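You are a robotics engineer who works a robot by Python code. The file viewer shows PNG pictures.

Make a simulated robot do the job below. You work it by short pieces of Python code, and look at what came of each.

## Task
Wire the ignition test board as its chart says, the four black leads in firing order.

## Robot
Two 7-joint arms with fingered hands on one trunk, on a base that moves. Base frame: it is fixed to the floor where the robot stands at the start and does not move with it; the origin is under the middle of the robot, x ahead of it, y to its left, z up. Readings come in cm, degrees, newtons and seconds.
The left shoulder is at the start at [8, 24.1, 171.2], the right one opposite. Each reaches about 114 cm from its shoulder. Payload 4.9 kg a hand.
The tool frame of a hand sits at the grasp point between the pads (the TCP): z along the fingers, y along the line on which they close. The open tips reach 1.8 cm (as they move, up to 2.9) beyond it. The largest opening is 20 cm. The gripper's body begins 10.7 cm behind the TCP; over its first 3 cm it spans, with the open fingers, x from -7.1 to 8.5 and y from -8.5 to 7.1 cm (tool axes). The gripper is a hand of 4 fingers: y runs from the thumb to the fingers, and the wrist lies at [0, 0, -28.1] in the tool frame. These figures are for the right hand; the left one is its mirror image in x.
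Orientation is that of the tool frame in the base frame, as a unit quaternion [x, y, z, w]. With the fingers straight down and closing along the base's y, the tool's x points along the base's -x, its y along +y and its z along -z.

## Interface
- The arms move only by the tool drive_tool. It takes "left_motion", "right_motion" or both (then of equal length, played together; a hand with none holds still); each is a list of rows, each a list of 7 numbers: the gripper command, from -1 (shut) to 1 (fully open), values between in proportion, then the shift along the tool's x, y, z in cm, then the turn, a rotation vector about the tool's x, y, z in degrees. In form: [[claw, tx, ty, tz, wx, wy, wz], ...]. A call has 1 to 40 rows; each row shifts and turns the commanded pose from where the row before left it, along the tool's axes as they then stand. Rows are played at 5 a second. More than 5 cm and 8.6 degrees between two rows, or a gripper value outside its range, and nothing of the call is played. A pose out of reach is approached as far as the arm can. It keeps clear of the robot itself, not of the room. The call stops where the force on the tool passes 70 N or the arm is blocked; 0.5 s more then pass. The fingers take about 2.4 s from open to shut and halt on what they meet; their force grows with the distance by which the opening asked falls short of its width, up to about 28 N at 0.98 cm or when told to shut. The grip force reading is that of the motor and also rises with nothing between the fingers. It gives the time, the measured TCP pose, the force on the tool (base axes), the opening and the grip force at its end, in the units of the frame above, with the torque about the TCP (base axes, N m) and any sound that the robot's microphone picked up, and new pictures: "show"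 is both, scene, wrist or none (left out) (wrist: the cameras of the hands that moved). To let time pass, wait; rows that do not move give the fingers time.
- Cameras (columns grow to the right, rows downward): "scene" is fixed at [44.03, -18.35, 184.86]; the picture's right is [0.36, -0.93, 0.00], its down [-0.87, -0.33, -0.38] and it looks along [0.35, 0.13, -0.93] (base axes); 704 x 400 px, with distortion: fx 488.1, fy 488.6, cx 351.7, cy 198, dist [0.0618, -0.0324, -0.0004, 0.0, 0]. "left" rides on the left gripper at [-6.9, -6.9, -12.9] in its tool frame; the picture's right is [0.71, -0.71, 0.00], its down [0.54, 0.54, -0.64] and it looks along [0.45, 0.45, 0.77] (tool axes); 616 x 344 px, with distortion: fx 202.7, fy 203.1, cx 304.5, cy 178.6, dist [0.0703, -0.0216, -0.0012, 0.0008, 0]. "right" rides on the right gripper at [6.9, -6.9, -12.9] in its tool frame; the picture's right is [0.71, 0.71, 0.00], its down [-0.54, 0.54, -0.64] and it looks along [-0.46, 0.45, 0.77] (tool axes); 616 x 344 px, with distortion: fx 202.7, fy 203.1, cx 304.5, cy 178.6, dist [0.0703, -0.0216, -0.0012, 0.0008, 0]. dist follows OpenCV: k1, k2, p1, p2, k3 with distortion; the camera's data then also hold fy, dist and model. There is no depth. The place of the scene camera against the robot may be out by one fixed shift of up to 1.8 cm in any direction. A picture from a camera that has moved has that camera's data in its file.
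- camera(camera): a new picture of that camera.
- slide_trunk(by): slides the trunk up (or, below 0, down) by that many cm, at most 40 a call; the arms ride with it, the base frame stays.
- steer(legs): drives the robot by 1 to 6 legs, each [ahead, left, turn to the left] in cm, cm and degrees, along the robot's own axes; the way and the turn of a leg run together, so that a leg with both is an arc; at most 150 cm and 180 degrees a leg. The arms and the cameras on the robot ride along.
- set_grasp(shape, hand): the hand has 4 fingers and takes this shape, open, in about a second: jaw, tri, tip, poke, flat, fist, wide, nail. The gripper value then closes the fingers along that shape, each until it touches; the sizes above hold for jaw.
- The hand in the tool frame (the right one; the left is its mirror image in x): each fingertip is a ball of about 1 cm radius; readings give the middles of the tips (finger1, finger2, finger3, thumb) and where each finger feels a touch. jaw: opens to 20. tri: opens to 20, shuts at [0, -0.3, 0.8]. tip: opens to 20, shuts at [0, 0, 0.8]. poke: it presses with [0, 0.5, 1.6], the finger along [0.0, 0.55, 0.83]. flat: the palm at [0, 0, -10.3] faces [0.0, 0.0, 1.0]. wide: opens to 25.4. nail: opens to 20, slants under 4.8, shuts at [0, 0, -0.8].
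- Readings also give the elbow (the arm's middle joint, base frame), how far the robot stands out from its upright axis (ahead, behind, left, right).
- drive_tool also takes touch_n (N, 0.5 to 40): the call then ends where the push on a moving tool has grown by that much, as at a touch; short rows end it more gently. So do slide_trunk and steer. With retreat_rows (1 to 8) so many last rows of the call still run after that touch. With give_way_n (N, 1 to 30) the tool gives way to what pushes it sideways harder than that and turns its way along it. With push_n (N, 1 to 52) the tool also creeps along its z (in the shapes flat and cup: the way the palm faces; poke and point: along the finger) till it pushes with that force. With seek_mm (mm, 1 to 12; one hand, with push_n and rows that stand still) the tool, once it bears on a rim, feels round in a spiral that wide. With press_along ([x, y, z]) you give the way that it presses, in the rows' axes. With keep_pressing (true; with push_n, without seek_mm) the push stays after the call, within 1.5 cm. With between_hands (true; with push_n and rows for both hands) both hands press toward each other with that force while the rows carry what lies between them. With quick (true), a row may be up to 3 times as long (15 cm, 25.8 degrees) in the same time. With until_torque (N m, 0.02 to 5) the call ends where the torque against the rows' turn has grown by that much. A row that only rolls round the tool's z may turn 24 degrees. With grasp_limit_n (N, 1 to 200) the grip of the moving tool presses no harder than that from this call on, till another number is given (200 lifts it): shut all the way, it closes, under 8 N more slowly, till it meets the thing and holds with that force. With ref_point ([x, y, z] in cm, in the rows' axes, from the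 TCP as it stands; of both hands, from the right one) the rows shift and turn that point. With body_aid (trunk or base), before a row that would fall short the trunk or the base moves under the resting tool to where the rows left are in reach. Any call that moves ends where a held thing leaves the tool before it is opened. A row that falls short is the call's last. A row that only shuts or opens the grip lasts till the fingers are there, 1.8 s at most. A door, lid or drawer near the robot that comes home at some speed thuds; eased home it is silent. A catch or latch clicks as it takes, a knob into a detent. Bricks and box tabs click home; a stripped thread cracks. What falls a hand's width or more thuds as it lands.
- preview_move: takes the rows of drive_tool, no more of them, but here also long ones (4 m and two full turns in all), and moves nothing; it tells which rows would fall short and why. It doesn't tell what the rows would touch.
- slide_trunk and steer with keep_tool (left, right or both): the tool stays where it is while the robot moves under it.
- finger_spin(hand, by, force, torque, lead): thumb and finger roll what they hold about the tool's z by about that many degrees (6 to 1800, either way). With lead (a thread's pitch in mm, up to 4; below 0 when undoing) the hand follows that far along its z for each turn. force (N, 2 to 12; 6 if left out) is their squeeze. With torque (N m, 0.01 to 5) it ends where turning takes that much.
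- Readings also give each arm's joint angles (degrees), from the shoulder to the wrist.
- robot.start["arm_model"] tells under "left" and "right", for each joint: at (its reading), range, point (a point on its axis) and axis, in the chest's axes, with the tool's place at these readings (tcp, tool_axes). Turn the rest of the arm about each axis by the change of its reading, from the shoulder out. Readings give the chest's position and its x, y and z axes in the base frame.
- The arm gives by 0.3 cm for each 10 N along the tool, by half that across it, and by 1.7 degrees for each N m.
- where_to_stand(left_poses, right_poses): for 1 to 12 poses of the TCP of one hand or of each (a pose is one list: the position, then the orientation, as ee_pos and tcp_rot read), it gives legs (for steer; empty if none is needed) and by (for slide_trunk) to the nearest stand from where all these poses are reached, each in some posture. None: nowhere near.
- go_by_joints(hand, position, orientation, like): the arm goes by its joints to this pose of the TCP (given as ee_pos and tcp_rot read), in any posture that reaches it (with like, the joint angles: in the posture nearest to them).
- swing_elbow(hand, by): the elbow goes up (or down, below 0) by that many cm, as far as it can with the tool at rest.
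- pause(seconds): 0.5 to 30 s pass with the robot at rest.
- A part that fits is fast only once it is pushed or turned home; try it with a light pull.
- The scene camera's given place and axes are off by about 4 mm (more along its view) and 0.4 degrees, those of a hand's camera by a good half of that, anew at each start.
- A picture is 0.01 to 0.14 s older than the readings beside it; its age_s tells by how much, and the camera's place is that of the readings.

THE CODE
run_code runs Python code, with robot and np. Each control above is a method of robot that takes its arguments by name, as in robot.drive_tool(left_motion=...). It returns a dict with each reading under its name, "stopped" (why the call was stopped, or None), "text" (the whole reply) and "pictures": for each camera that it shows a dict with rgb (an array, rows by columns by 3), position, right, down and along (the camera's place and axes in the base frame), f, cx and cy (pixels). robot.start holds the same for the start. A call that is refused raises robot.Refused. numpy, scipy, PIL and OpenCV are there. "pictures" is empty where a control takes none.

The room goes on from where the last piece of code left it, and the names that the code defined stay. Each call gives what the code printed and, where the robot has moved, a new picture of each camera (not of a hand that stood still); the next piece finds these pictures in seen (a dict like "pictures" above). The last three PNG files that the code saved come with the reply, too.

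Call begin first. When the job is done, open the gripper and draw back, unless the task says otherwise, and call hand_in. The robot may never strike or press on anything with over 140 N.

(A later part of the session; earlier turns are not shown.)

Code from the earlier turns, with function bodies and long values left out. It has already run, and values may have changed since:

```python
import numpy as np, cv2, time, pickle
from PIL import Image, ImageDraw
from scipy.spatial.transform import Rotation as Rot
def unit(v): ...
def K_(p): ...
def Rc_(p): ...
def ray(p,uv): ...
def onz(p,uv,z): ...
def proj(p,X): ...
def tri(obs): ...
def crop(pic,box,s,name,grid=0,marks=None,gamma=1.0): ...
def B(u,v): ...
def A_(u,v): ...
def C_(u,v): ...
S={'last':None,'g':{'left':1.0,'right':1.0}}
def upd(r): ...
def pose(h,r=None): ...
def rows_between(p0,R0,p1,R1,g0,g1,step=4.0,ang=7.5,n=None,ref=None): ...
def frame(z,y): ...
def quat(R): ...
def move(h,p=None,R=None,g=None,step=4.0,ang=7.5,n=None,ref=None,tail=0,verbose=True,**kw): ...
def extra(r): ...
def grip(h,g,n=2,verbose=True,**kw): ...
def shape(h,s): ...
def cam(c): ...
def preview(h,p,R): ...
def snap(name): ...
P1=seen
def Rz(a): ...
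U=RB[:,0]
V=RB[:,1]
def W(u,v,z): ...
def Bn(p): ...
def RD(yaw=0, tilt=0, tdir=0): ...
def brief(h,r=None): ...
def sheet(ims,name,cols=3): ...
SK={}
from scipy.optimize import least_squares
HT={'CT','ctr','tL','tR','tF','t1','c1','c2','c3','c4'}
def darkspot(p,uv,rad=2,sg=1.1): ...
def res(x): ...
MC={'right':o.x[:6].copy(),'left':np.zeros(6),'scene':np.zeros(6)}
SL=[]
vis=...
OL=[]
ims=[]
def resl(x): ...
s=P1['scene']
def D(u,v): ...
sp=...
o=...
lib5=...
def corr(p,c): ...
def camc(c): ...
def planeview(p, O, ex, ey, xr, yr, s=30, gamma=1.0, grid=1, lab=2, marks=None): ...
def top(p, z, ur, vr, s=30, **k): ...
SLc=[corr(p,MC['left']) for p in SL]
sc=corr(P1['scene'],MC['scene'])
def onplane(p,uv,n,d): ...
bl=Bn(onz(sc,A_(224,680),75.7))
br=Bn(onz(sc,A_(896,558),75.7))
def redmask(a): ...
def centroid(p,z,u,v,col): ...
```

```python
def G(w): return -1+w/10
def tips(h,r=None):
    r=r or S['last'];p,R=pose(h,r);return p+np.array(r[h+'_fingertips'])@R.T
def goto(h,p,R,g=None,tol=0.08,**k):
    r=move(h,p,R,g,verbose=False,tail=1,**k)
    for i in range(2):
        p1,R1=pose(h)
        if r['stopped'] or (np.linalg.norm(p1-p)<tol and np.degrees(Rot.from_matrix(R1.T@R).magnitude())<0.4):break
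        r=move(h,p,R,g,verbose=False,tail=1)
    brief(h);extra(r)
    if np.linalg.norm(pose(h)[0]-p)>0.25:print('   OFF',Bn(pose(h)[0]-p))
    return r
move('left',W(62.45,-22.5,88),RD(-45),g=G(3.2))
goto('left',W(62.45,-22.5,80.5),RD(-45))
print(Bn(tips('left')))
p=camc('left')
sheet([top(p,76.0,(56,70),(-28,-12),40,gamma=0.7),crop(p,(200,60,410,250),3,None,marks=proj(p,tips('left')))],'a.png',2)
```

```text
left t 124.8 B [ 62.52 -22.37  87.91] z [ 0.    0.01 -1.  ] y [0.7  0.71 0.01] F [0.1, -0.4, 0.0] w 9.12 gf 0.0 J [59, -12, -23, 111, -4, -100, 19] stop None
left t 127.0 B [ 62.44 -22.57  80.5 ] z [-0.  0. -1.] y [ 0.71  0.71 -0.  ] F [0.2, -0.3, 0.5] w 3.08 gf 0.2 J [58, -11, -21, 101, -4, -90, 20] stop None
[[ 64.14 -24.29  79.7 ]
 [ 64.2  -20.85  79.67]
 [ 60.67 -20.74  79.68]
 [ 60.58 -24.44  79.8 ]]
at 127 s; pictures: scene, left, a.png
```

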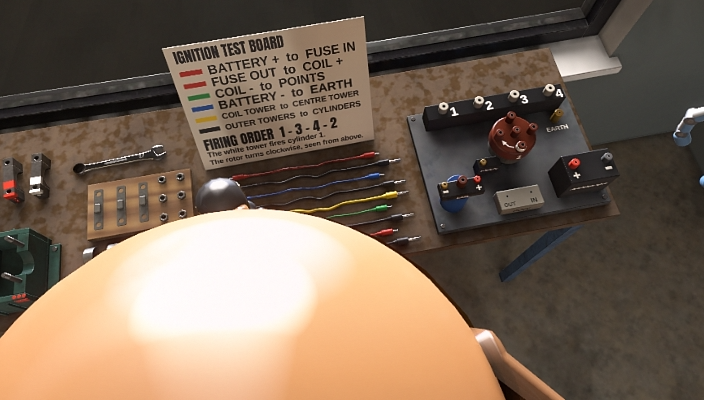

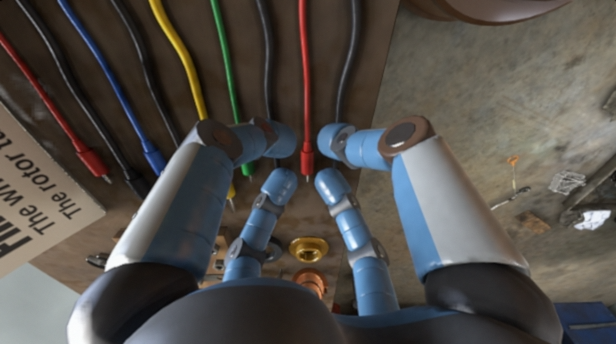

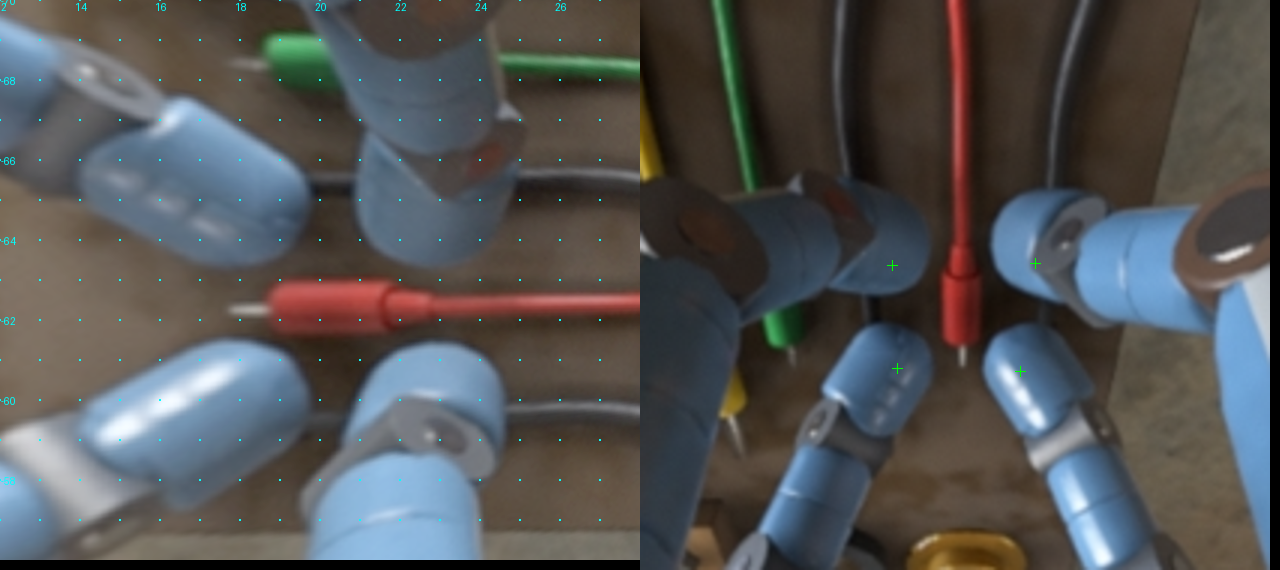

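```python
goto('left',W(62.4,-22.45,79.0),RD(-45))
r=move('left',W(62.4,-22.45,77.0),RD(-45),step=0.1,touch_n=3)
print(r['text'])
print(Bn(tips('left')))
```

```text
left t 128.9 B [ 62.4  -22.46  79.04] z [-0.01 -0.   -1.  ] y [ 0.71  0.7  -0.01] F [-0.7, -0.2, 0.0] w 3.08 gf 0.0 J [58, -11, -21, 98, -3, -88, 19] stop None
left t 132.1 B [ 62.36 -22.48  77.97] z [-0.01 -0.   -1.  ] y [ 0.71  0.71 -0.01] F [0.0, -0.7, 1.5] w 3.1 gf 0.1 J [58, -11, -21, 97, -3, -87, 20] stop stopped in row 13 (left hand): the force on the tool changed by as much as was asked; the commanded pose now lies on the row's line, as far along as the tool got
   off by [-0.02 -0.05  0.97] 0.4
   >> stopped in row 13 (left hand): the force on the tool changed by as much as was asked; the commanded pose now lies on the row's line, as far along as the tool got
time: 132.1
left_ee_pos: [64.89, 13.53, 77.97]
left_tcp_rot: [0.116, 0.993, -0.003, -0.002]
left_wrist_force: [0.0, -0.7, 1.5]
left_moment: [0.0, 0.0, 0.0]
left_grip_width: 3.1
left_grip_force: 0.1
left_shape: jaw
left_fingertips: [[-2.42, -0.01, 0.79], [-0.03, 2.47, 0.82], [2.55, 0.05, 0.83], [0.0, -2.63, 0.71]]
left_joint angles: [58.5, -11.1, -21.4, 97.1, -3.9, -87.2, 20.0]
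left_elbow: [41.64, -20.08, 112.32]
right_ee_pos: [108.31, -65.04, 102.85]
right_tcp_rot: [0.073, 0.997, 0.002, 0.0]
right_wrist_force: [1.2, -0.7, -0.6]
right_moment: [0.04, -0.01, -0.01]
right_grip_width: 9.96
right_grip_force: 0.0
right_shape: jaw
right_fingertips: [[5.95, -0.06, 0.81], [0.01, 5.96, 0.85], [-6.02, -0.05, 0.78], [-0.06, -5.91, 0.84]]
right_joint angles: [84.6, 54.9, -98.9, 108.5, 54.2, -93.3, -36.7]
right_elbow: [76.37, -91.81, 130.82]
left joints allow a turn about the tool's z of: [200.0, -170.0]
trunk travel left (down, up): [-59.0, 25.0]
robot x, y, heading: [41.89, -40.43, 19.4]
stands out: [64.2, 30.0, 50.8, 69.1]
chest position: [42.18, -40.76, 157.2]
chest axes: [[0.9433, 0.3319, -0.0024], [-0.3319, 0.9433, 0.0013], [0.0027, -0.0004, 1.0]]
stopped in row 13 (left hand): the force on the tool changed by as much as was asked; the commanded pose now lies on the row's line, as far along as the tool got
[[ 64.06 -24.2   77.17]
 [ 64.12 -20.75  77.13]
 [ 60.58 -20.64  77.15]
 [ 60.5  -24.34  77.28]]
at 132 s; pictures: scene, left
```

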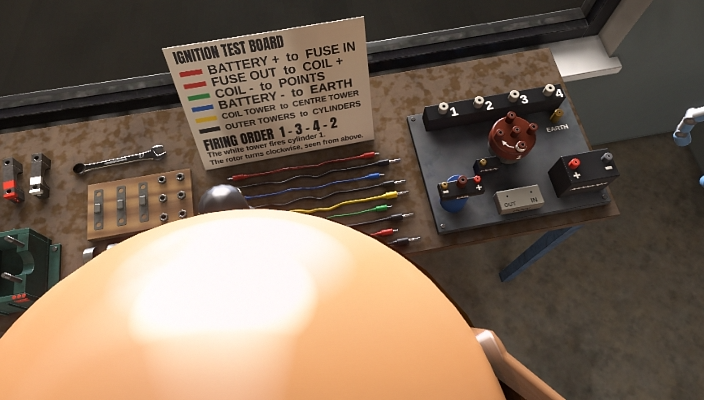

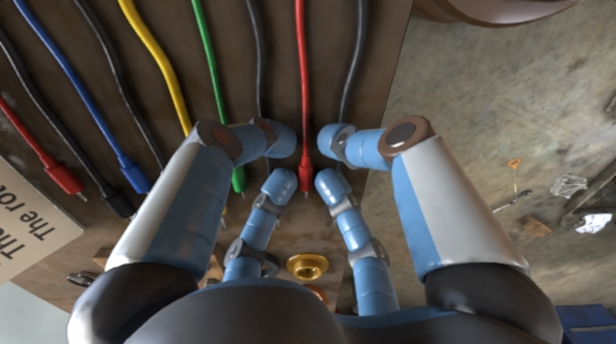

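```python
zc=np.array([0,-0.643,0.767,0,0,0])
MC['left']=MC['left']-0.6*zc;MC['right']=MC['right']-0.6*zc
for n in SK: SK[n]=SK[n]+np.array([0,0,0.6])
MC['scene'][:3]+=Rc_(P1['scene']).T@np.array([0,0,0.6])
print(MC)
r=grip('left',G(3.2),n=3,push_n=3);brief('left')
r=grip('left',-1,n=4,push_n=3,grasp_limit_n=10);brief('left');print(r['text'])
p=camc('left');crop(p,(230,90,380,230),5,'a.png',marks=proj(p,tips('left')))
```

```text
{'right': array([ 0.17,  0.3 , -0.55, -0.01,  0.17,  0.03]), 'left': array([-0.12,  0.08, -0.  ,  0.12,  0.19, -0.09]), 'scene': array([-0.18, -0.35,  1.25,  0.53, -0.16, -0.01])}
left w 3.14 gf 0.0 [[-2.42, -0.01, 0.79], [-0.03, 2.47, 0.82], [2.54, -0.02, 0.82], [0.0, -2.63, 0.71]] [('left_touch', [None, None, [3.66, -0.1, 1.08], None])] [0.7, -0.6, 2.6] None
left t 132.8 B [ 62.35 -22.49  77.94] z [-0.01 -0.   -1.  ] y [ 0.71  0.71 -0.01] F [0.7, -0.6, 2.6] w 3.14 gf 0.0 J [58, -11, -21, 97, -3, -87, 20] stop None
left w 0.72 gf 4.8 [[-1.2, 0.16, 0.88], [-0.05, 1.9, 0.83], [1.72, 0.04, 0.83], [0.04, -1.1, 0.82]] [('left_touch', [[-0.87, -0.1, 1.8], [0.55, 1.3, 1.2], [1.19, 0.56, 1.17], [-0.19, -0.43, 1.3]])] [0.6, 0.1, 2.8] None
left t 134.2 B [ 62.3  -22.54  77.91] z [-0.01 -0.01 -1.  ] y [ 0.71  0.71 -0.01] F [0.6, 0.1, 2.8] w 0.72 gf 4.8 J [58, -11, -21, 97, -3, -87, 19] stop None
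time: 134.2
left_ee_pos: [64.87, 13.45, 77.91]
left_tcp_rot: [0.117, 0.993, -0.004, -0.001]
left_wrist_force: [0.6, 0.1, 2.8]
left_mean force: [0.19, 0.55, 3.67]
left_moment: [0.02, -0.06, -0.01]
left_grip_width: 0.72
left_grip_force: 4.8
left_shape: jaw
left_fingertips: [[-1.2, 0.16, 0.88], [-0.05, 1.9, 0.83], [1.72, 0.04, 0.83], [0.04, -1.1, 0.82]]
left_touch: [[-0.87, -0.1, 1.8], [0.55, 1.3, 1.2], [1.19, 0.56, 1.17], [-0.19, -0.43, 1.3]]
left_joint angles: [58.6, -11.1, -21.3, 97.2, -3.8, -87.1, 19.8]
left_elbow: [41.81, -20.47, 112.63]
right_ee_pos: [108.32, -65.09, 102.83]
right_tcp_rot: [0.073, 0.997, 0.002, 0.0]
right_wrist_force: [0.0, -0.2, 0.2]
right_mean force: [0.12, 0.13, -0.12]
right_moment: [-0.01, 0.0, -0.04]
right_grip_width: 9.96
right_grip_force: 0.0
right_shape: jaw
right_fingertips: [[5.95, -0.06, 0.81], [0.01, 5.96, 0.85], [-6.02, -0.05, 0.78], [-0.06, -5.91, 0.84]]
right_joint angles: [84.6, 54.9, -98.9, 108.5, 54.2, -93.3, -36.7]
right_elbow: [76.37, -91.81, 130.82]
left joints allow a turn about the tool's z of: [200.0, -170.0]
trunk travel left (down, up): [-59.0, 25.0]
robot x, y, heading: [41.89, -40.44, 19.4]
stands out: [64.2, 30.0, 50.7, 69.2]
chest position: [42.34, -40.82, 157.17]
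chest axes: [[0.9434, 0.3317, -0.0023], [-0.3317, 0.9434, 0.0017], [0.0027, -0.0008, 1.0]]
at 134 s; pictures: scene, left, a.png
```

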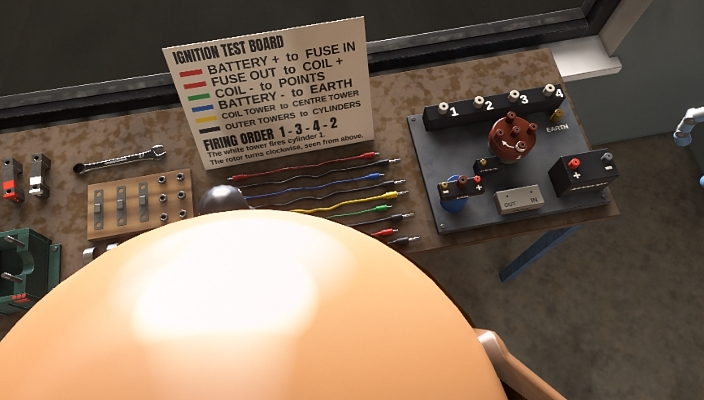

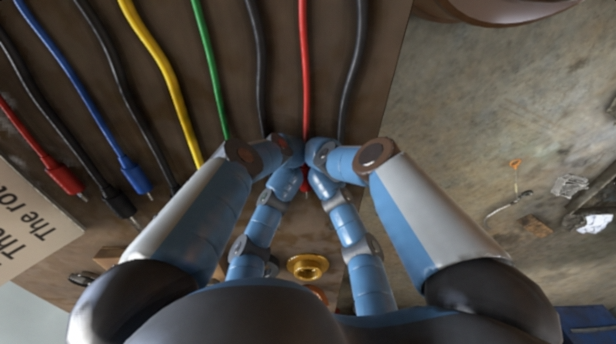

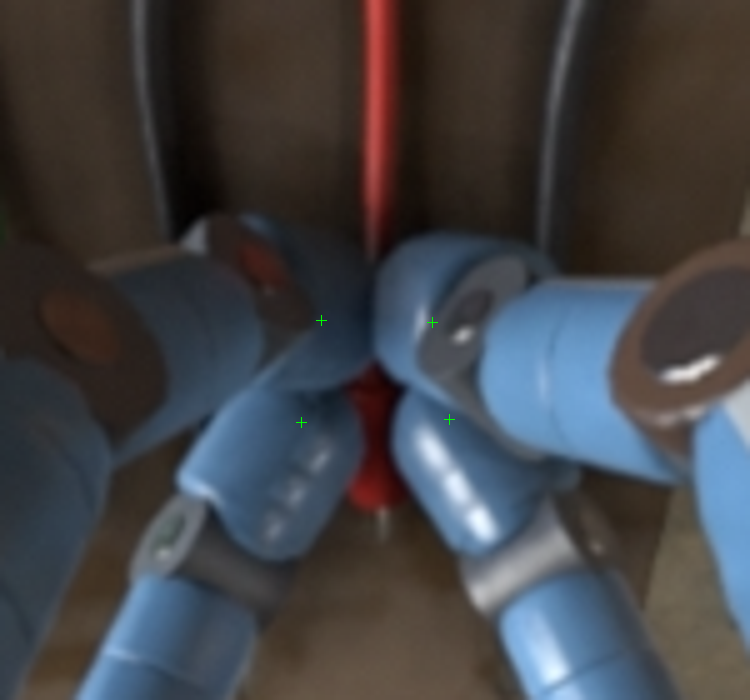

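```python
r=grip('left',-1,n=3,grasp_limit_n=14)
r=move('left',W(62.4,-23,82),RD(-45),step=0.6);print(r['left_touch'])
r=move('left',W(62.4,-27,92),RD(-45),step=1.5);print(r.get('left_touch'))
move('right',W(58,-75,103),RD(-45,10,-90),g=1.0)
```

```text
left w 0.73 gf 5.0 [[-1.14, 0.11, 0.79], [-0.05, 1.68, 0.72], [1.61, -0.08, 0.65], [0.04, -1.1, 0.82]] [('left_touch', [[-0.69, -0.1, 1.34], [0.25, 1.16, 1.13], [1.13, 0.24, 1.09], [-0.02, -0.53, 1.18]])] [1.1, -1.1, 3.7] None
left t 136.7 B [ 62.4  -22.66  80.39] z [-0.01 -0.   -1.  ] y [ 0.71  0.71 -0.01] F [0.0, -0.4, 0.3] w 0.31 gf 7.1 J [57, -11, -21, 101, -4, -90, 20] stop stopped in row 6 (left hand): the held thing left the tool; the commanded pose is now the measured one
   off by [-0.18  0.28 -1.61] 0.4
   >> stopped in row 6 (left hand): the held thing left the tool; the commanded pose is now the measured one
Traceback (most recent call last):
  File "code21", line 3, in <module>
    r=move('left',W(62.4,-23,82),RD(-45),step=0.6);print(r['left_touch'])
                                                         ~^^^^^^^^^^^^^^
KeyError: 'left_touch'
at 137 s; pictures: scene, left
```

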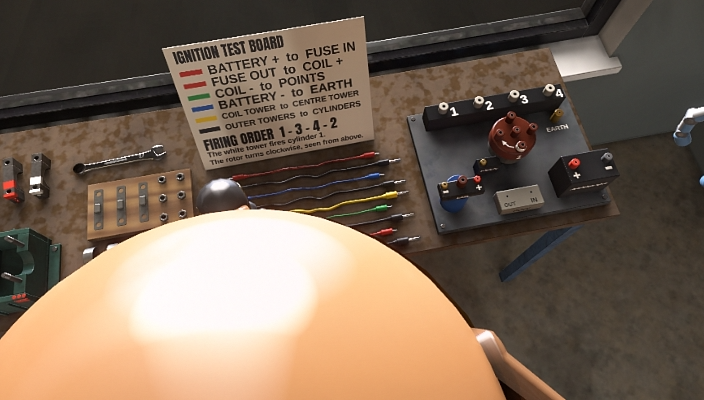

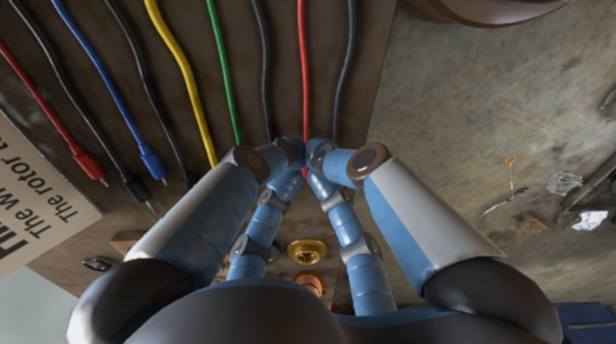

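```python
grip('left',G(2.2),grasp_limit_n=200)
goto('left',W(62.55,-26.0,79.0),RD(-45))
p=camc('left');sheet([top(p,76.3,(56,70),(-34,-16),40,gamma=0.7)],'a.png',1)
for tn in (2,4):
    r=move('left',W(62.55,-26.0,76.8),RD(-45),step=0.08,touch_n=tn)
    print(r['left_fingertips'],r.get('left_touch'))
```

```text
left w 2.25 gf 0.0 [[-2.08, -0.04, 0.77], [-0.03, 2.04, 0.85], [2.12, -0.01, 0.76], [-0.01, -1.96, 0.84]] [] [-0.6, -0.4, 0.7] None
left t 139.4 B [ 62.65 -26.04  78.92] z [ 0. -0. -1.] y [ 0.71  0.71 -0.  ] F [-0.3, 0.5, 0.0] w 2.25 gf 0.0 J [56, -12, -23, 99, -4, -87, 24] stop None
left t 142.8 B [ 62.66 -25.88  77.9 ] z [ 0. -0. -1.] y [0.71 0.71 0.  ] F [0.5, -0.1, -0.5] w 2.25 gf 0.1 J [56, -12, -23, 98, -4, -86, 24] stop stopped in row 14 (left hand): the force on the tool changed by as much as was asked; the commanded pose now lies on the row's line, as far along as the tool got
   off by [0.03 0.16 1.1 ] 0.2
   >> stopped in row 14 (left hand): the force on the tool changed by as much as was asked; the commanded pose now lies on the row's line, as far along as the tool got
[[-2.08, -0.04, 0.77], [-0.03, 1.91, 0.81], [2.0, 0.02, 0.8], [-0.02, -2.09, 0.85]] [None, [0.48, 1.93, 1.85], None, None]
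left t 144.1 B [ 62.65 -25.85  77.89] z [ 0. -0. -1.] y [0.71 0.71 0.  ] F [0.2, 0.2, 2.5] w 2.31 gf 0.0 J [56, -12, -23, 98, -4, -86, 24] stop stopped in row 4 (left hand): the force on the tool changed by as much as was asked; the commanded pose now lies on the row's line, as far along as the tool got
   off by [0.01 0.18 1.09] 0.2
   >> stopped in row 4 (left hand): the force on the tool changed by as much as was asked; the commanded pose now lies on the row's line, as far along as the tool got
[[-2.08, -0.04, 0.77], [-0.03, 2.16, 0.8], [2.11, 0.0, 0.79], [0.03, -2.0, 0.79]] [None, None, [1.93, 0.23, 1.91], None]
at 144 s; pictures: scene, left, a.png
```

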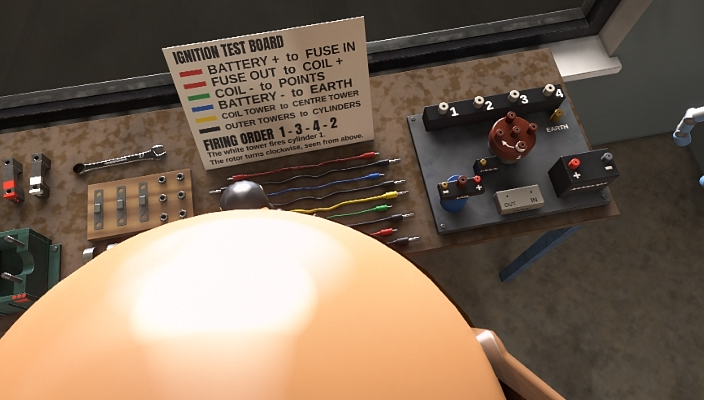

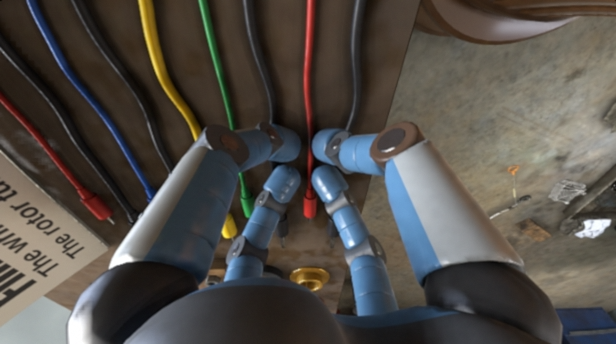

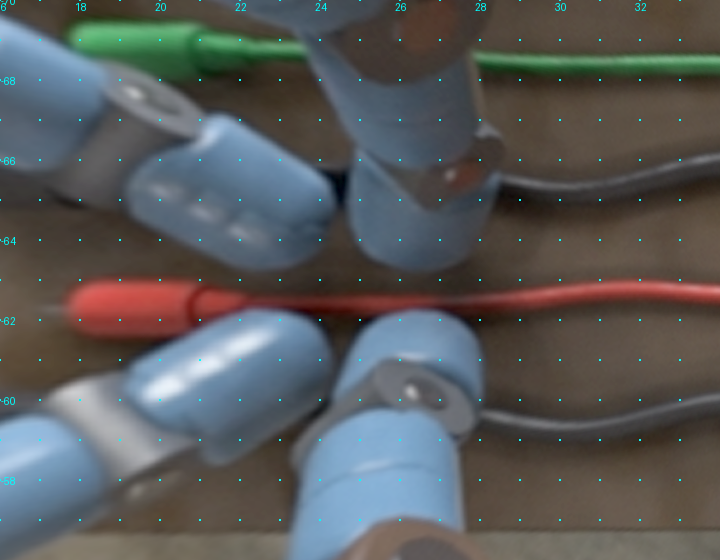

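```python
move('left',W(62.55,-26.0,84),RD(-45),step=1.5)
move('left',W(68,-16.0,90),RD(-45),g=1.0)
pa=camc('left')
move('left',W(70,-6.0,90),RD(-45),tail=1)
pb=camc('left')
move('left',W(70,-6.0,90),RD(-135),tail=1)
pc=camc('left')
sheet([top(p,77.5,(54,90),(-14,4),24,gamma=0.7) for p in (pa,pb,pc)],'a.png',3)
print([Bn(p['position']) for p in (pa,pb,pc)])
```

```text
left t 145.5 B [ 62.61 -26.15  84.06] z [-0.    0.01 -1.  ] y [0.71 0.71 0.  ] F [0.6, 0.0, 0.3] w 2.28 gf 0.1 J [54, -13, -23, 107, -5, -94, 24] stop None
left t 146.8 B [ 68.06 -16.05  89.85] z [-0.   -0.01 -1.  ] y [ 0.71  0.7  -0.01] F [0.3, -0.6, -0.2] w 13.86 gf 0.1 J [56, 0, -19, 104, 0, -103, 19] stop None
left t 149.0 B [69.98 -6.09 89.93] z [-0.  0. -1.] y [0.71 0.71 0.  ] F [-0.4, -0.1, 0.3] w 20.01 gf 0.0 J [59, 7, -14, 94, 2, -102, 12] stop None
left t 151.8 B [70.06 -5.74 90.13] z [-0. -0. -1.] y [ 0.71 -0.71 -0.  ] F [-0.4, 0.3, -0.7] w 20.01 gf 0.0 J [67, 8, -23, 94, 3, -102, -75] stop None
[array([ 68.05, -25.61, 102.85]), array([ 70.02, -15.81, 102.89]), array([ 60.33,  -5.95, 103.01])]
at 152 s; pictures: scene, left, a.png
```

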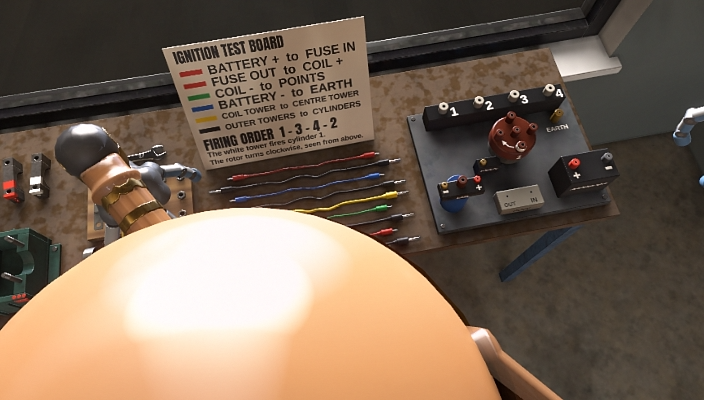

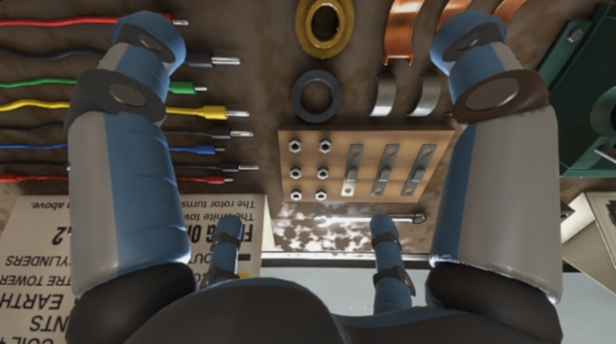

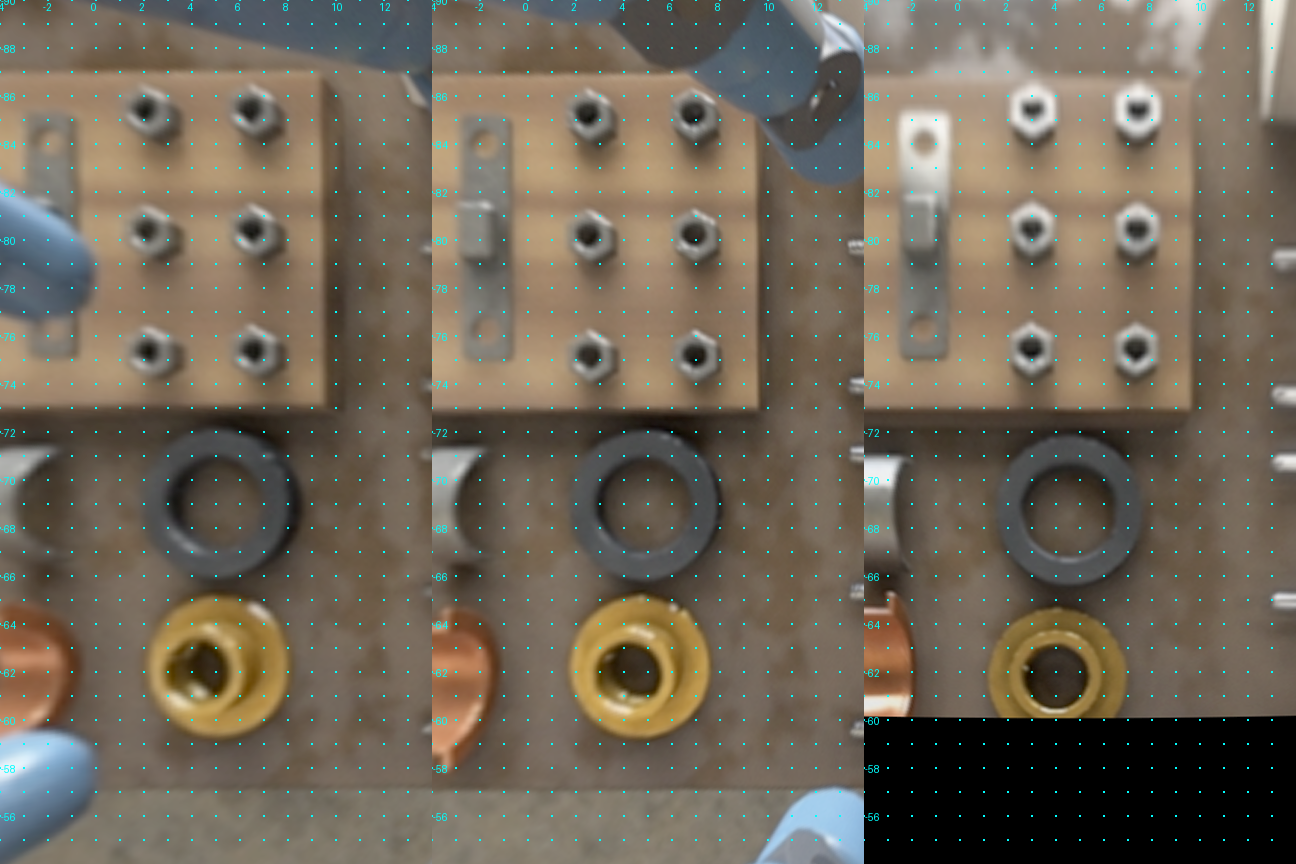

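```python
move('left',W(62.4,-20.5,90),RD(-90,4,-90))
shape('left','tip')
grip('left',G(2.2))
goto('left',W(62.4,-20.5,81),RD(-90,4,-90))
print(Bn(tips('left')))
p=camc('left')
sheet([top(p,76.6,(56,70),(-28,-12),40,gamma=0.7),crop(p,(200,60,410,250),3,None,marks=proj(p,tips('left')))],'a.png',2)
```

```text
left t 153.7 B [ 62.54 -20.66  89.94] z [ 0.01  0.07 -1.  ] y [ 1.   -0.    0.01] F [-0.2, 0.0, 0.9] w 20.01 gf 0.0 J [65, -12, -28, 114, -9, -100, -27] stop None
left w 2.16 gf 0.0 [[-14.51, 0.07, -1.27], [-0.03, 1.66, 0.49], [14.53, 0.0, -1.16], [0.06, -1.94, 0.7]] [] [0.5, -0.1, -0.4] None
left t 160.7 B [ 62.16 -20.38  80.86] z [-0.    0.07 -1.  ] y [ 1.  0. -0.] F [-0.6, 0.1, 0.6] w 2.04 gf 0.0 J [64, -12, -26, 101, -8, -88, -26] stop None
   OFF [-0.24  0.12 -0.14]
[[ 62.15 -35.06  81.12]
 [ 64.18 -20.29  80.08]
 [ 62.15  -5.97  83.04]
 [ 60.07 -20.34  80.08]]
at 161 s; pictures: scene, left, a.png
```

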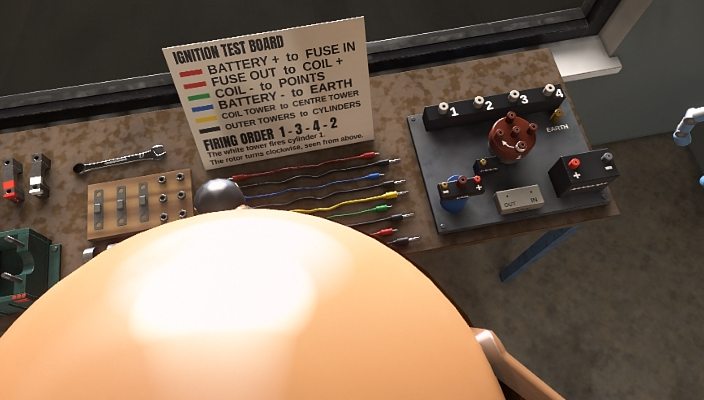

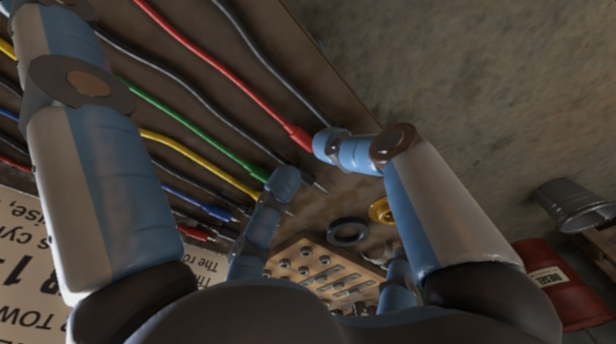

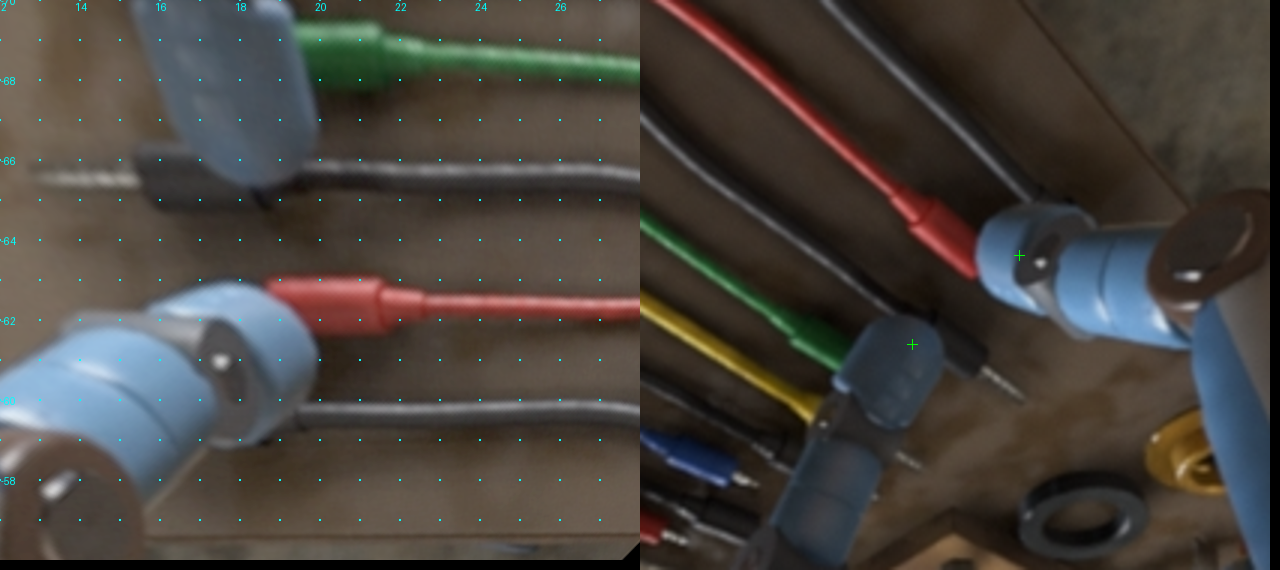

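```python
def goto(h,p,R,g=None,tol=0.1,verbose=True,it=3,**k):
    p=np.array(p,float)
    r=move(h,p,R,g,verbose=False,tail=2,**k)
    for i in range(it):
        p1,R1=pose(h);rv=Rot.from_matrix(R1.T@R).as_rotvec()
        if r['stopped'] or (np.linalg.norm(p1-p)<tol and np.degrees(np.linalg.norm(rv))<0.5):break
        r=move(h,p1+0.7*(p-p1),R1@Rot.from_rotvec(0.7*rv).as_matrix(),g,verbose=False,tail=2)
    if verbose: brief(h)
    extra(r)
    if np.linalg.norm(pose(h)[0]-p)>0.25:print('   OFF',Bn(pose(h)[0]-p))
    return r
def rel(h,d,step=1.0,g=None,tail=0,verbose=True,**kw):
    p,R=pose(h);d=np.array(d,float);n=max(1,int(np.ceil(np.linalg.norm(d)/step)));g=S['g'][h] if g is None else g
    rows=[[g,*(R.T@d/n).tolist(),0,0,0]]*n+[[g,0,0,0,0,0,0]]*tail
    for i in range(0,len(rows),40):
        r=upd(robot.drive_tool(**{h+'_motion':rows[i:i+40]},**kw));S['g'][h]=g
        if r['stopped']:break
    if verbose: brief(h);print('   ',r[h+'_fingertips'],r.get(h+'_touch'))
    return r
grip('left',G(1.7))
goto('left',W(62.35,-20.6,79.2),RD(-90,4,-90))
r=rel('left',[0,0,-1.6],0.1,touch_n=3)
print(Bn(tips('left')))
r=grip('left',S['g']['left'],n=3,push_n=5);brief('left')
r=grip('left',-1,n=5,push_n=4,grasp_limit_n=6);brief('left');print(Bn(tips('left')))
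```

```text
left w 2.02 gf 9.7 [[-13.62, 0.08, -0.48], [0.03, 0.8, 0.18], [13.68, -0.02, -0.45], [0.01, -1.01, 0.31]] [] [-1.2, -0.6, -0.4] None
left t 163.2 B [ 62.38 -20.67  79.22] z [ 0.    0.07 -1.  ] y [1. 0. 0.] F [-0.4, 0.7, 0.2] w 1.67 gf 0.0 J [64, -12, -25, 99, -8, -86, -26] stop None
left t 166.8 B [ 62.55 -20.61  78.01] z [ 0.    0.07 -1.  ] y [1. 0. 0.] F [-0.5, -0.8, -0.4] w 1.79 gf 0.1 J [66, -12, -27, 97, -8, -84, -26] stop stopped in row 15 (left hand): the force on the tool changed by as much as was asked; the commanded pose now lies on the row's line, as far along as the tool got
    [[-14.48, 0.02, -1.12], [0.02, 1.78, 0.69], [14.67, -0.03, -1.3], [0.01, -1.81, 0.82]] None
[[ 62.59 -35.14  78.13]
 [ 64.34 -20.54  77.33]
 [ 62.49  -6.07  80.32]
 [ 60.75 -20.55  77.18]]
left w 1.78 gf 0.1 [[-14.48, 0.02, -1.12], [0.02, 1.78, 0.69], [14.67, -0.03, -1.3], [0.01, -1.81, 0.82]] [('left_touch', [None, [-0.57, 1.55, 1.85], None, [-0.58, -1.86, 1.91]])] [0.4, -1.2, 5.3] None
left t 167.6 B [ 62.52 -20.61  77.97] z [ 0.    0.07 -1.  ] y [1. 0. 0.] F [0.4, -1.2, 5.3] w 1.78 gf 0.1 J [66, -12, -27, 97, -8, -84, -26] stop None
left w 0.35 gf 5.1 [[-13.28, -0.02, -0.2], [0.03, 1.22, 0.92], [13.1, -0.05, -0.21], [0.06, -1.19, 0.8]] [('left_touch', [None, [-0.28, 0.59, 1.5], None, [0.04, -0.6, 1.1]])] [0.2, -0.3, 4.6] None
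left t 169.2 B [ 62.47 -20.62  78.13] z [ 0.01  0.07 -1.  ] y [1.   0.   0.01] F [0.2, -0.3, 4.6] w 0.35 gf 5.1 J [66, -12, -27, 97, -8, -84, -26] stop None
[[ 62.47 -33.88  77.38]
 [ 63.69 -20.52  77.22]
 [ 62.39  -7.57  79.28]
 [ 61.28 -20.5   77.33]]
at 169 s; pictures: scene, left
```

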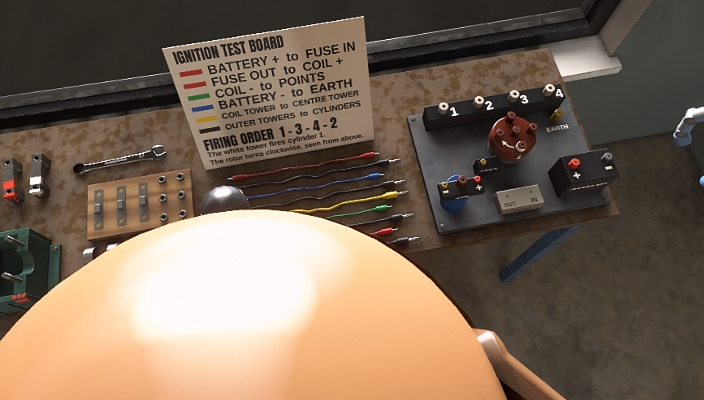

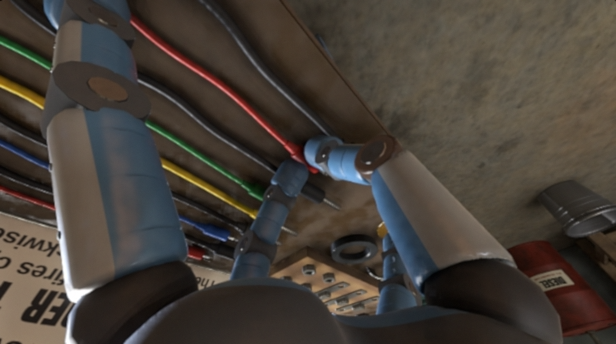

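```python
r=rel('left',[0,0,1.5],0.4)
p=camc('left');crop(p,(240,100,380,220),6,'a.png',marks=proj(p,tips('left')))
```

```text
left t 170.4 B [ 62.5  -20.65  79.34] z [ 0.01  0.07 -1.  ] y [1.   0.   0.01] F [0.2, -0.3, -0.1] w 0.32 gf 4.7 J [66, -12, -27, 99, -8, -86, -26] stop None
    [[-12.46, 0.08, 0.1], [0.03, 1.22, 0.92], [12.51, 0.01, 0.28], [0.06, -1.19, 0.8]] [None, [-0.03, 0.42, 1.19], None, [0.0, -0.41, 1.25]]
at 170 s; pictures: scene, left, a.png
```

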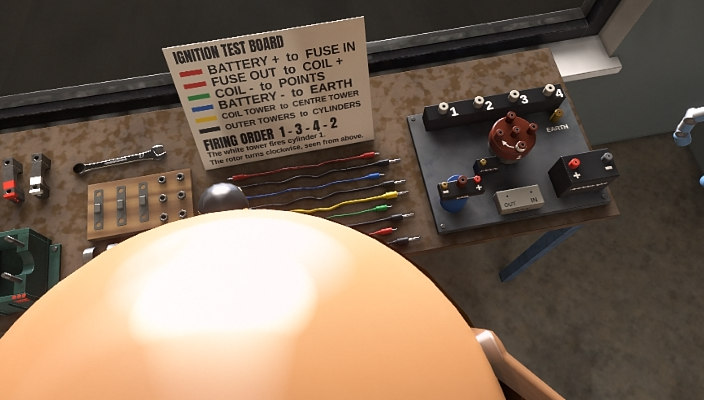

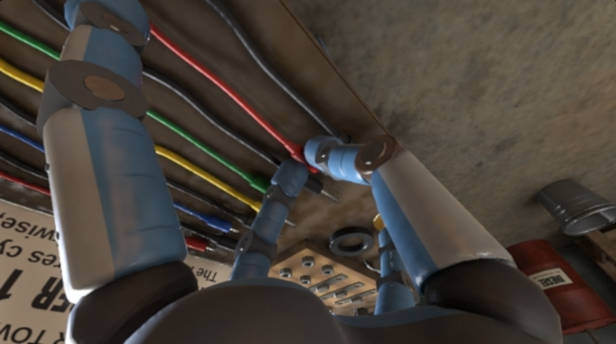

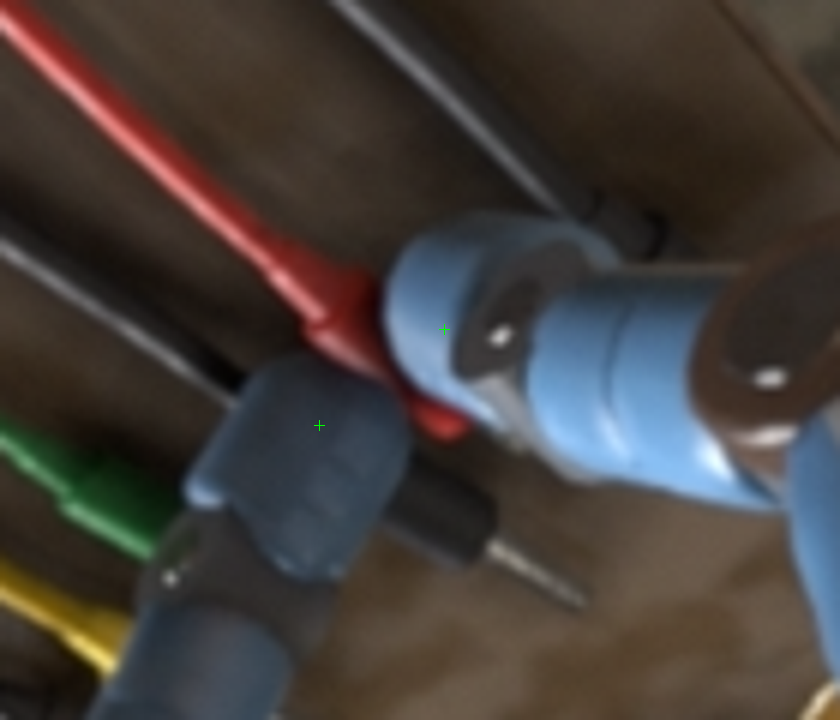

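```python
def chk(h):
    r=S['last'];print('   ',h,r[h+'_fingertips'],r.get(h+'_touch'))
    assert not r['stopped'],r['stopped']
move('left',W(62.5,-24,90),RD(-90,4,-90),step=1.5);chk('left')
move('left',W(64,-30,97),RD(-120,15,120),step=2,ang=5);chk('left')
preview('left',W(70,-38,116),RD(-180,60,90))
move('right',W(58,-70,102),RD(-45,20,-90),g=1.0)
```

```text
left t 172.5 B [ 62.42 -23.97  90.14] z [-0.    0.07 -1.  ] y [ 1.  0. -0.] F [0.3, -0.4, 0.1] w 0.32 gf 5.2 J [64, -14, -30, 115, -11, -101, -24] stop None
    left [[-12.46, 0.08, 0.1], [0.03, 1.22, 0.92], [12.51, 0.01, 0.28], [0.06, -1.19, 0.8]] [None, [0.04, 0.55, 1.29], None, [0.0, -0.48, 1.2]]
left t 175.2 B [ 63.96 -30.03  96.92] z [ 0.13 -0.23 -0.96] y [ 0.85 -0.47  0.23] F [0.3, 1.4, 0.8] w 0.31 gf 4.8 J [62, -13, -25, 123, 10, -109, -51] stop None
    left [[-12.4, -0.01, 0.09], [0.03, 1.22, 0.92], [12.51, 0.01, 0.28], [0.06, -1.19, 0.8]] [None, [-0.05, 0.42, 1.16], None, [-0.12, -0.49, 1.16]]
every row is in reach
left fingertips at the last pose, as now bent (base frame): [[69.0, -2.1, 115.9], [80.2, 3.2, 116.6], [90.3, 10.7, 115.9], [79.6, 4.3, 114.5]]
right t 178.3 B [ 58.06 -69.87 101.97] z [ 0.    0.34 -0.94] y [0.71 0.66 0.24] F [0.2, 0.3, 0.0] w 19.98 gf 0.1 J [67, 30, -104, 120, 46, -96, -3] stop None
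at 178 s; pictures: scene, right, left
```

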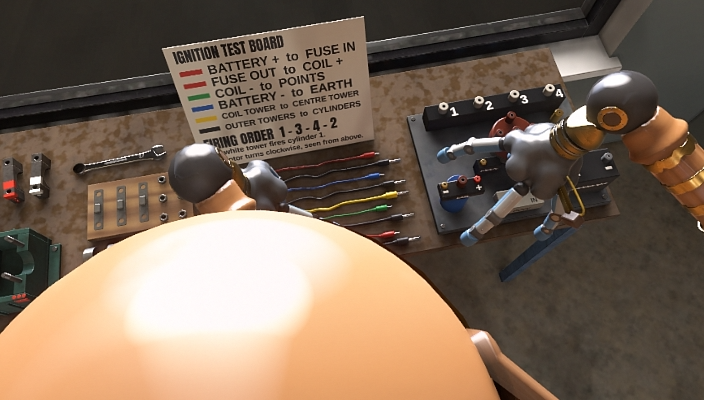

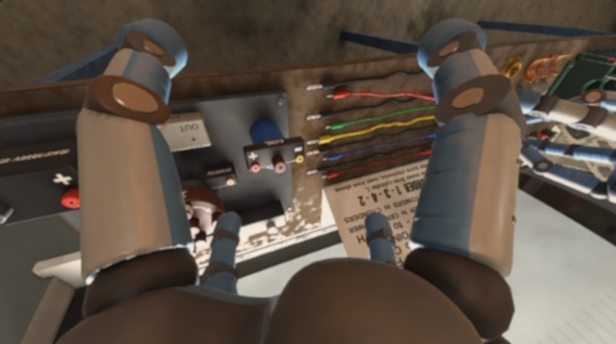

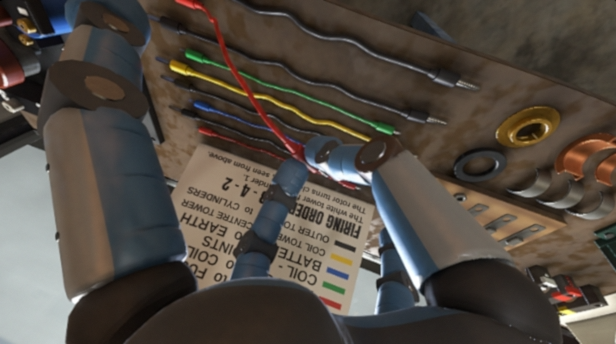

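```python
move('left',W(66,-36,106),RD(-150,35,100),step=2,ang=5);chk('left')
move('left',W(70,-38,118),RD(-180,60,90),step=2,ang=5);chk('left')
move('right',W(64,-62,98),RD(45,40,-90),g=1.0)
r=upd(robot.pause(seconds=2))
```

```text
left t 182.0 B [ 65.92 -35.77 105.97] z [ 0.09 -0.57 -0.82] y [ 0.46 -0.7   0.54] F [0.0, 0.6, -0.1] w 0.29 gf 5.0 J [-28, -8, 58, 123, 47, -115, -54] stop None
    left [[-12.4, -0.01, 0.09], [-0.05, 1.13, 0.78], [12.51, 0.01, 0.28], [0.06, -1.19, 0.8]] [None, [-0.03, 0.36, 1.18], None, [-0.01, -0.61, 1.31]]
left t 182.9 B [ 66.14 -36.05 106.72] z [ 0.1  -0.59 -0.8 ] y [ 0.43 -0.7   0.56] F [-0.2, 0.0, 0.5] w 0.0 gf 6.0 J [-33, -9, 63, 123, 50, -115, -55] stop stopped in row 2 (left hand): the held thing left the tool; the commanded pose is now the measured one
   off by [ -4.31  -0.36 -11.28] 34.7
   >> heard: thud
   >> stopped in row 2 (left hand): the held thing left the tool; the commanded pose is now the measured one
    left [[-14.56, -0.01, -1.12], [0.08, 0.83, 0.9], [14.5, 0.02, -1.25], [0.04, -0.87, 0.85]] None
Traceback (most recent call last):
  File "code28", line 3, in <module>
    move('left',W(70,-38,118),RD(-180,60,90),step=2,ang=5);chk('left')
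                                                           ~~~^^^^^^^^
  File "code27", line 4, in chk
    assert not r['stopped'],r['stopped']
           ^^^^^^^^^^^^^^^^
AssertionError: stopped in row 2 (left hand): the held thing left the tool; the commanded pose is now the measured one
at 183 s; pictures: scene, left
```

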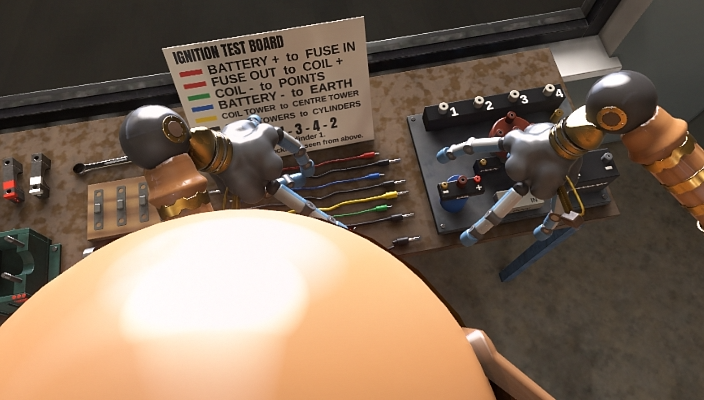

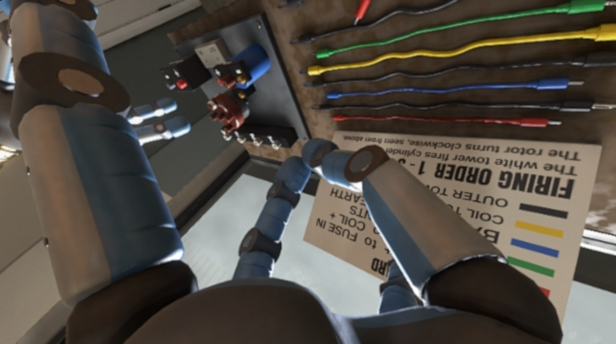

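```python
move('right',W(60,-52,97),RD(45,10,-90),g=1.0)
move('left',W(66,-22,104),RD(-120,25,100))
p=camc('right')
top(p,76.4,(48,88),(-64,-24),24,gamma=0.7,grid=2).save('a.png')
```

```text
right t 188.7 B [ 60.02 -52.2   97.08] z [ 0.    0.17 -0.98] y [-0.71  0.69  0.12] F [0.5, 0.2, 0.4] w 19.98 gf 0.1 J [21, 46, -100, 105, 47, -83, -60] stop None
   >> heard: thud, thud
left t 190.4 B [ 65.91 -22.21 103.98] z [ 0.07 -0.42 -0.9 ] y [ 0.86 -0.44  0.27] F [-0.2, -0.2, 0.2] w 0.0 gf 6.3 J [-56, -25, 86, 117, 54, -108, -25] stop None
at 191 s; pictures: scene, right, left, a.png
```

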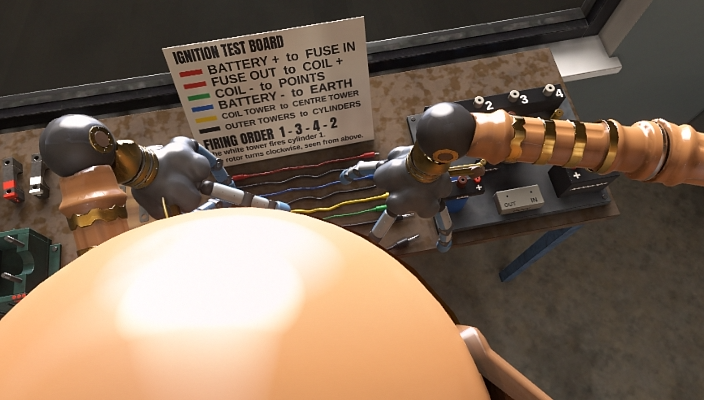

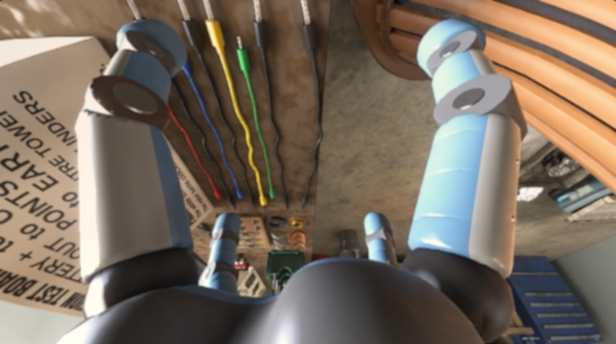

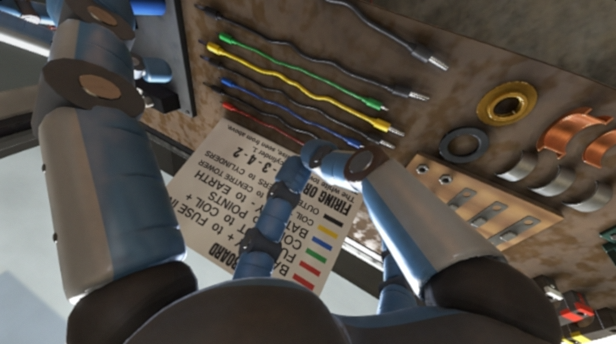

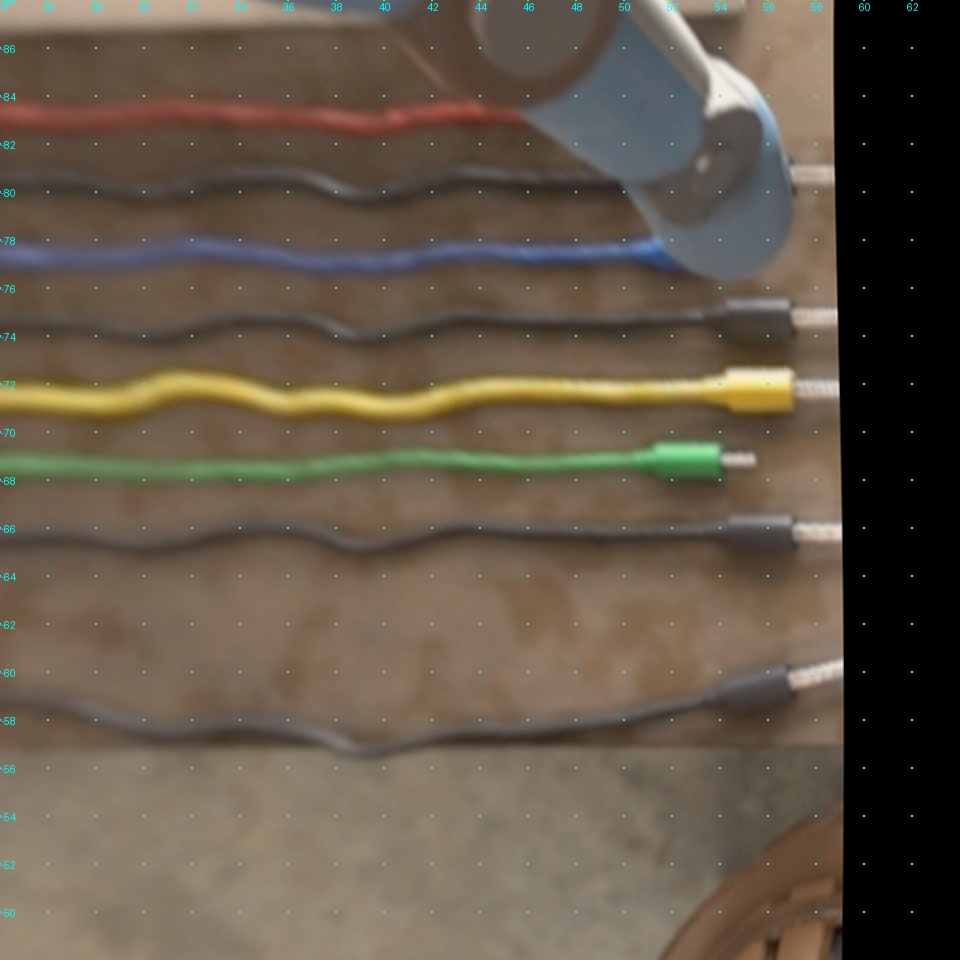

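```python
move('left',W(66,-12,104),RD(-120,25,100))
move('right',W(52,-44,92),RD(0,0,-90),g=1.0,tail=1)
p=camc('right')
top(p,0.5,(20,110),(-90,10),10,gamma=0.7,grid=5,lab=10).save('a.png')
top(p,76.4,(50,72),(-62,-10),24,gamma=0.7,grid=2).save('b.png')
```

```text
left t 194.3 B [ 66.04 -11.92 103.99] z [ 0.07 -0.42 -0.91] y [ 0.86 -0.44  0.27] F [0.0, 0.0, 0.1] w 0.0 gf 6.0 J [-61, -40, 89, 108, 67, -99, -28] stop None
right t 196.5 B [ 52.12 -43.96  91.93] z [-0.  0. -1.] y [0. 1. 0.] F [-0.4, 0.0, 0.0] w 20.0 gf 0.1 J [3, 31, -89, 97, 31, -96, -12] stop None
at 197 s; pictures: scene, right, left, a.png, b.png
```

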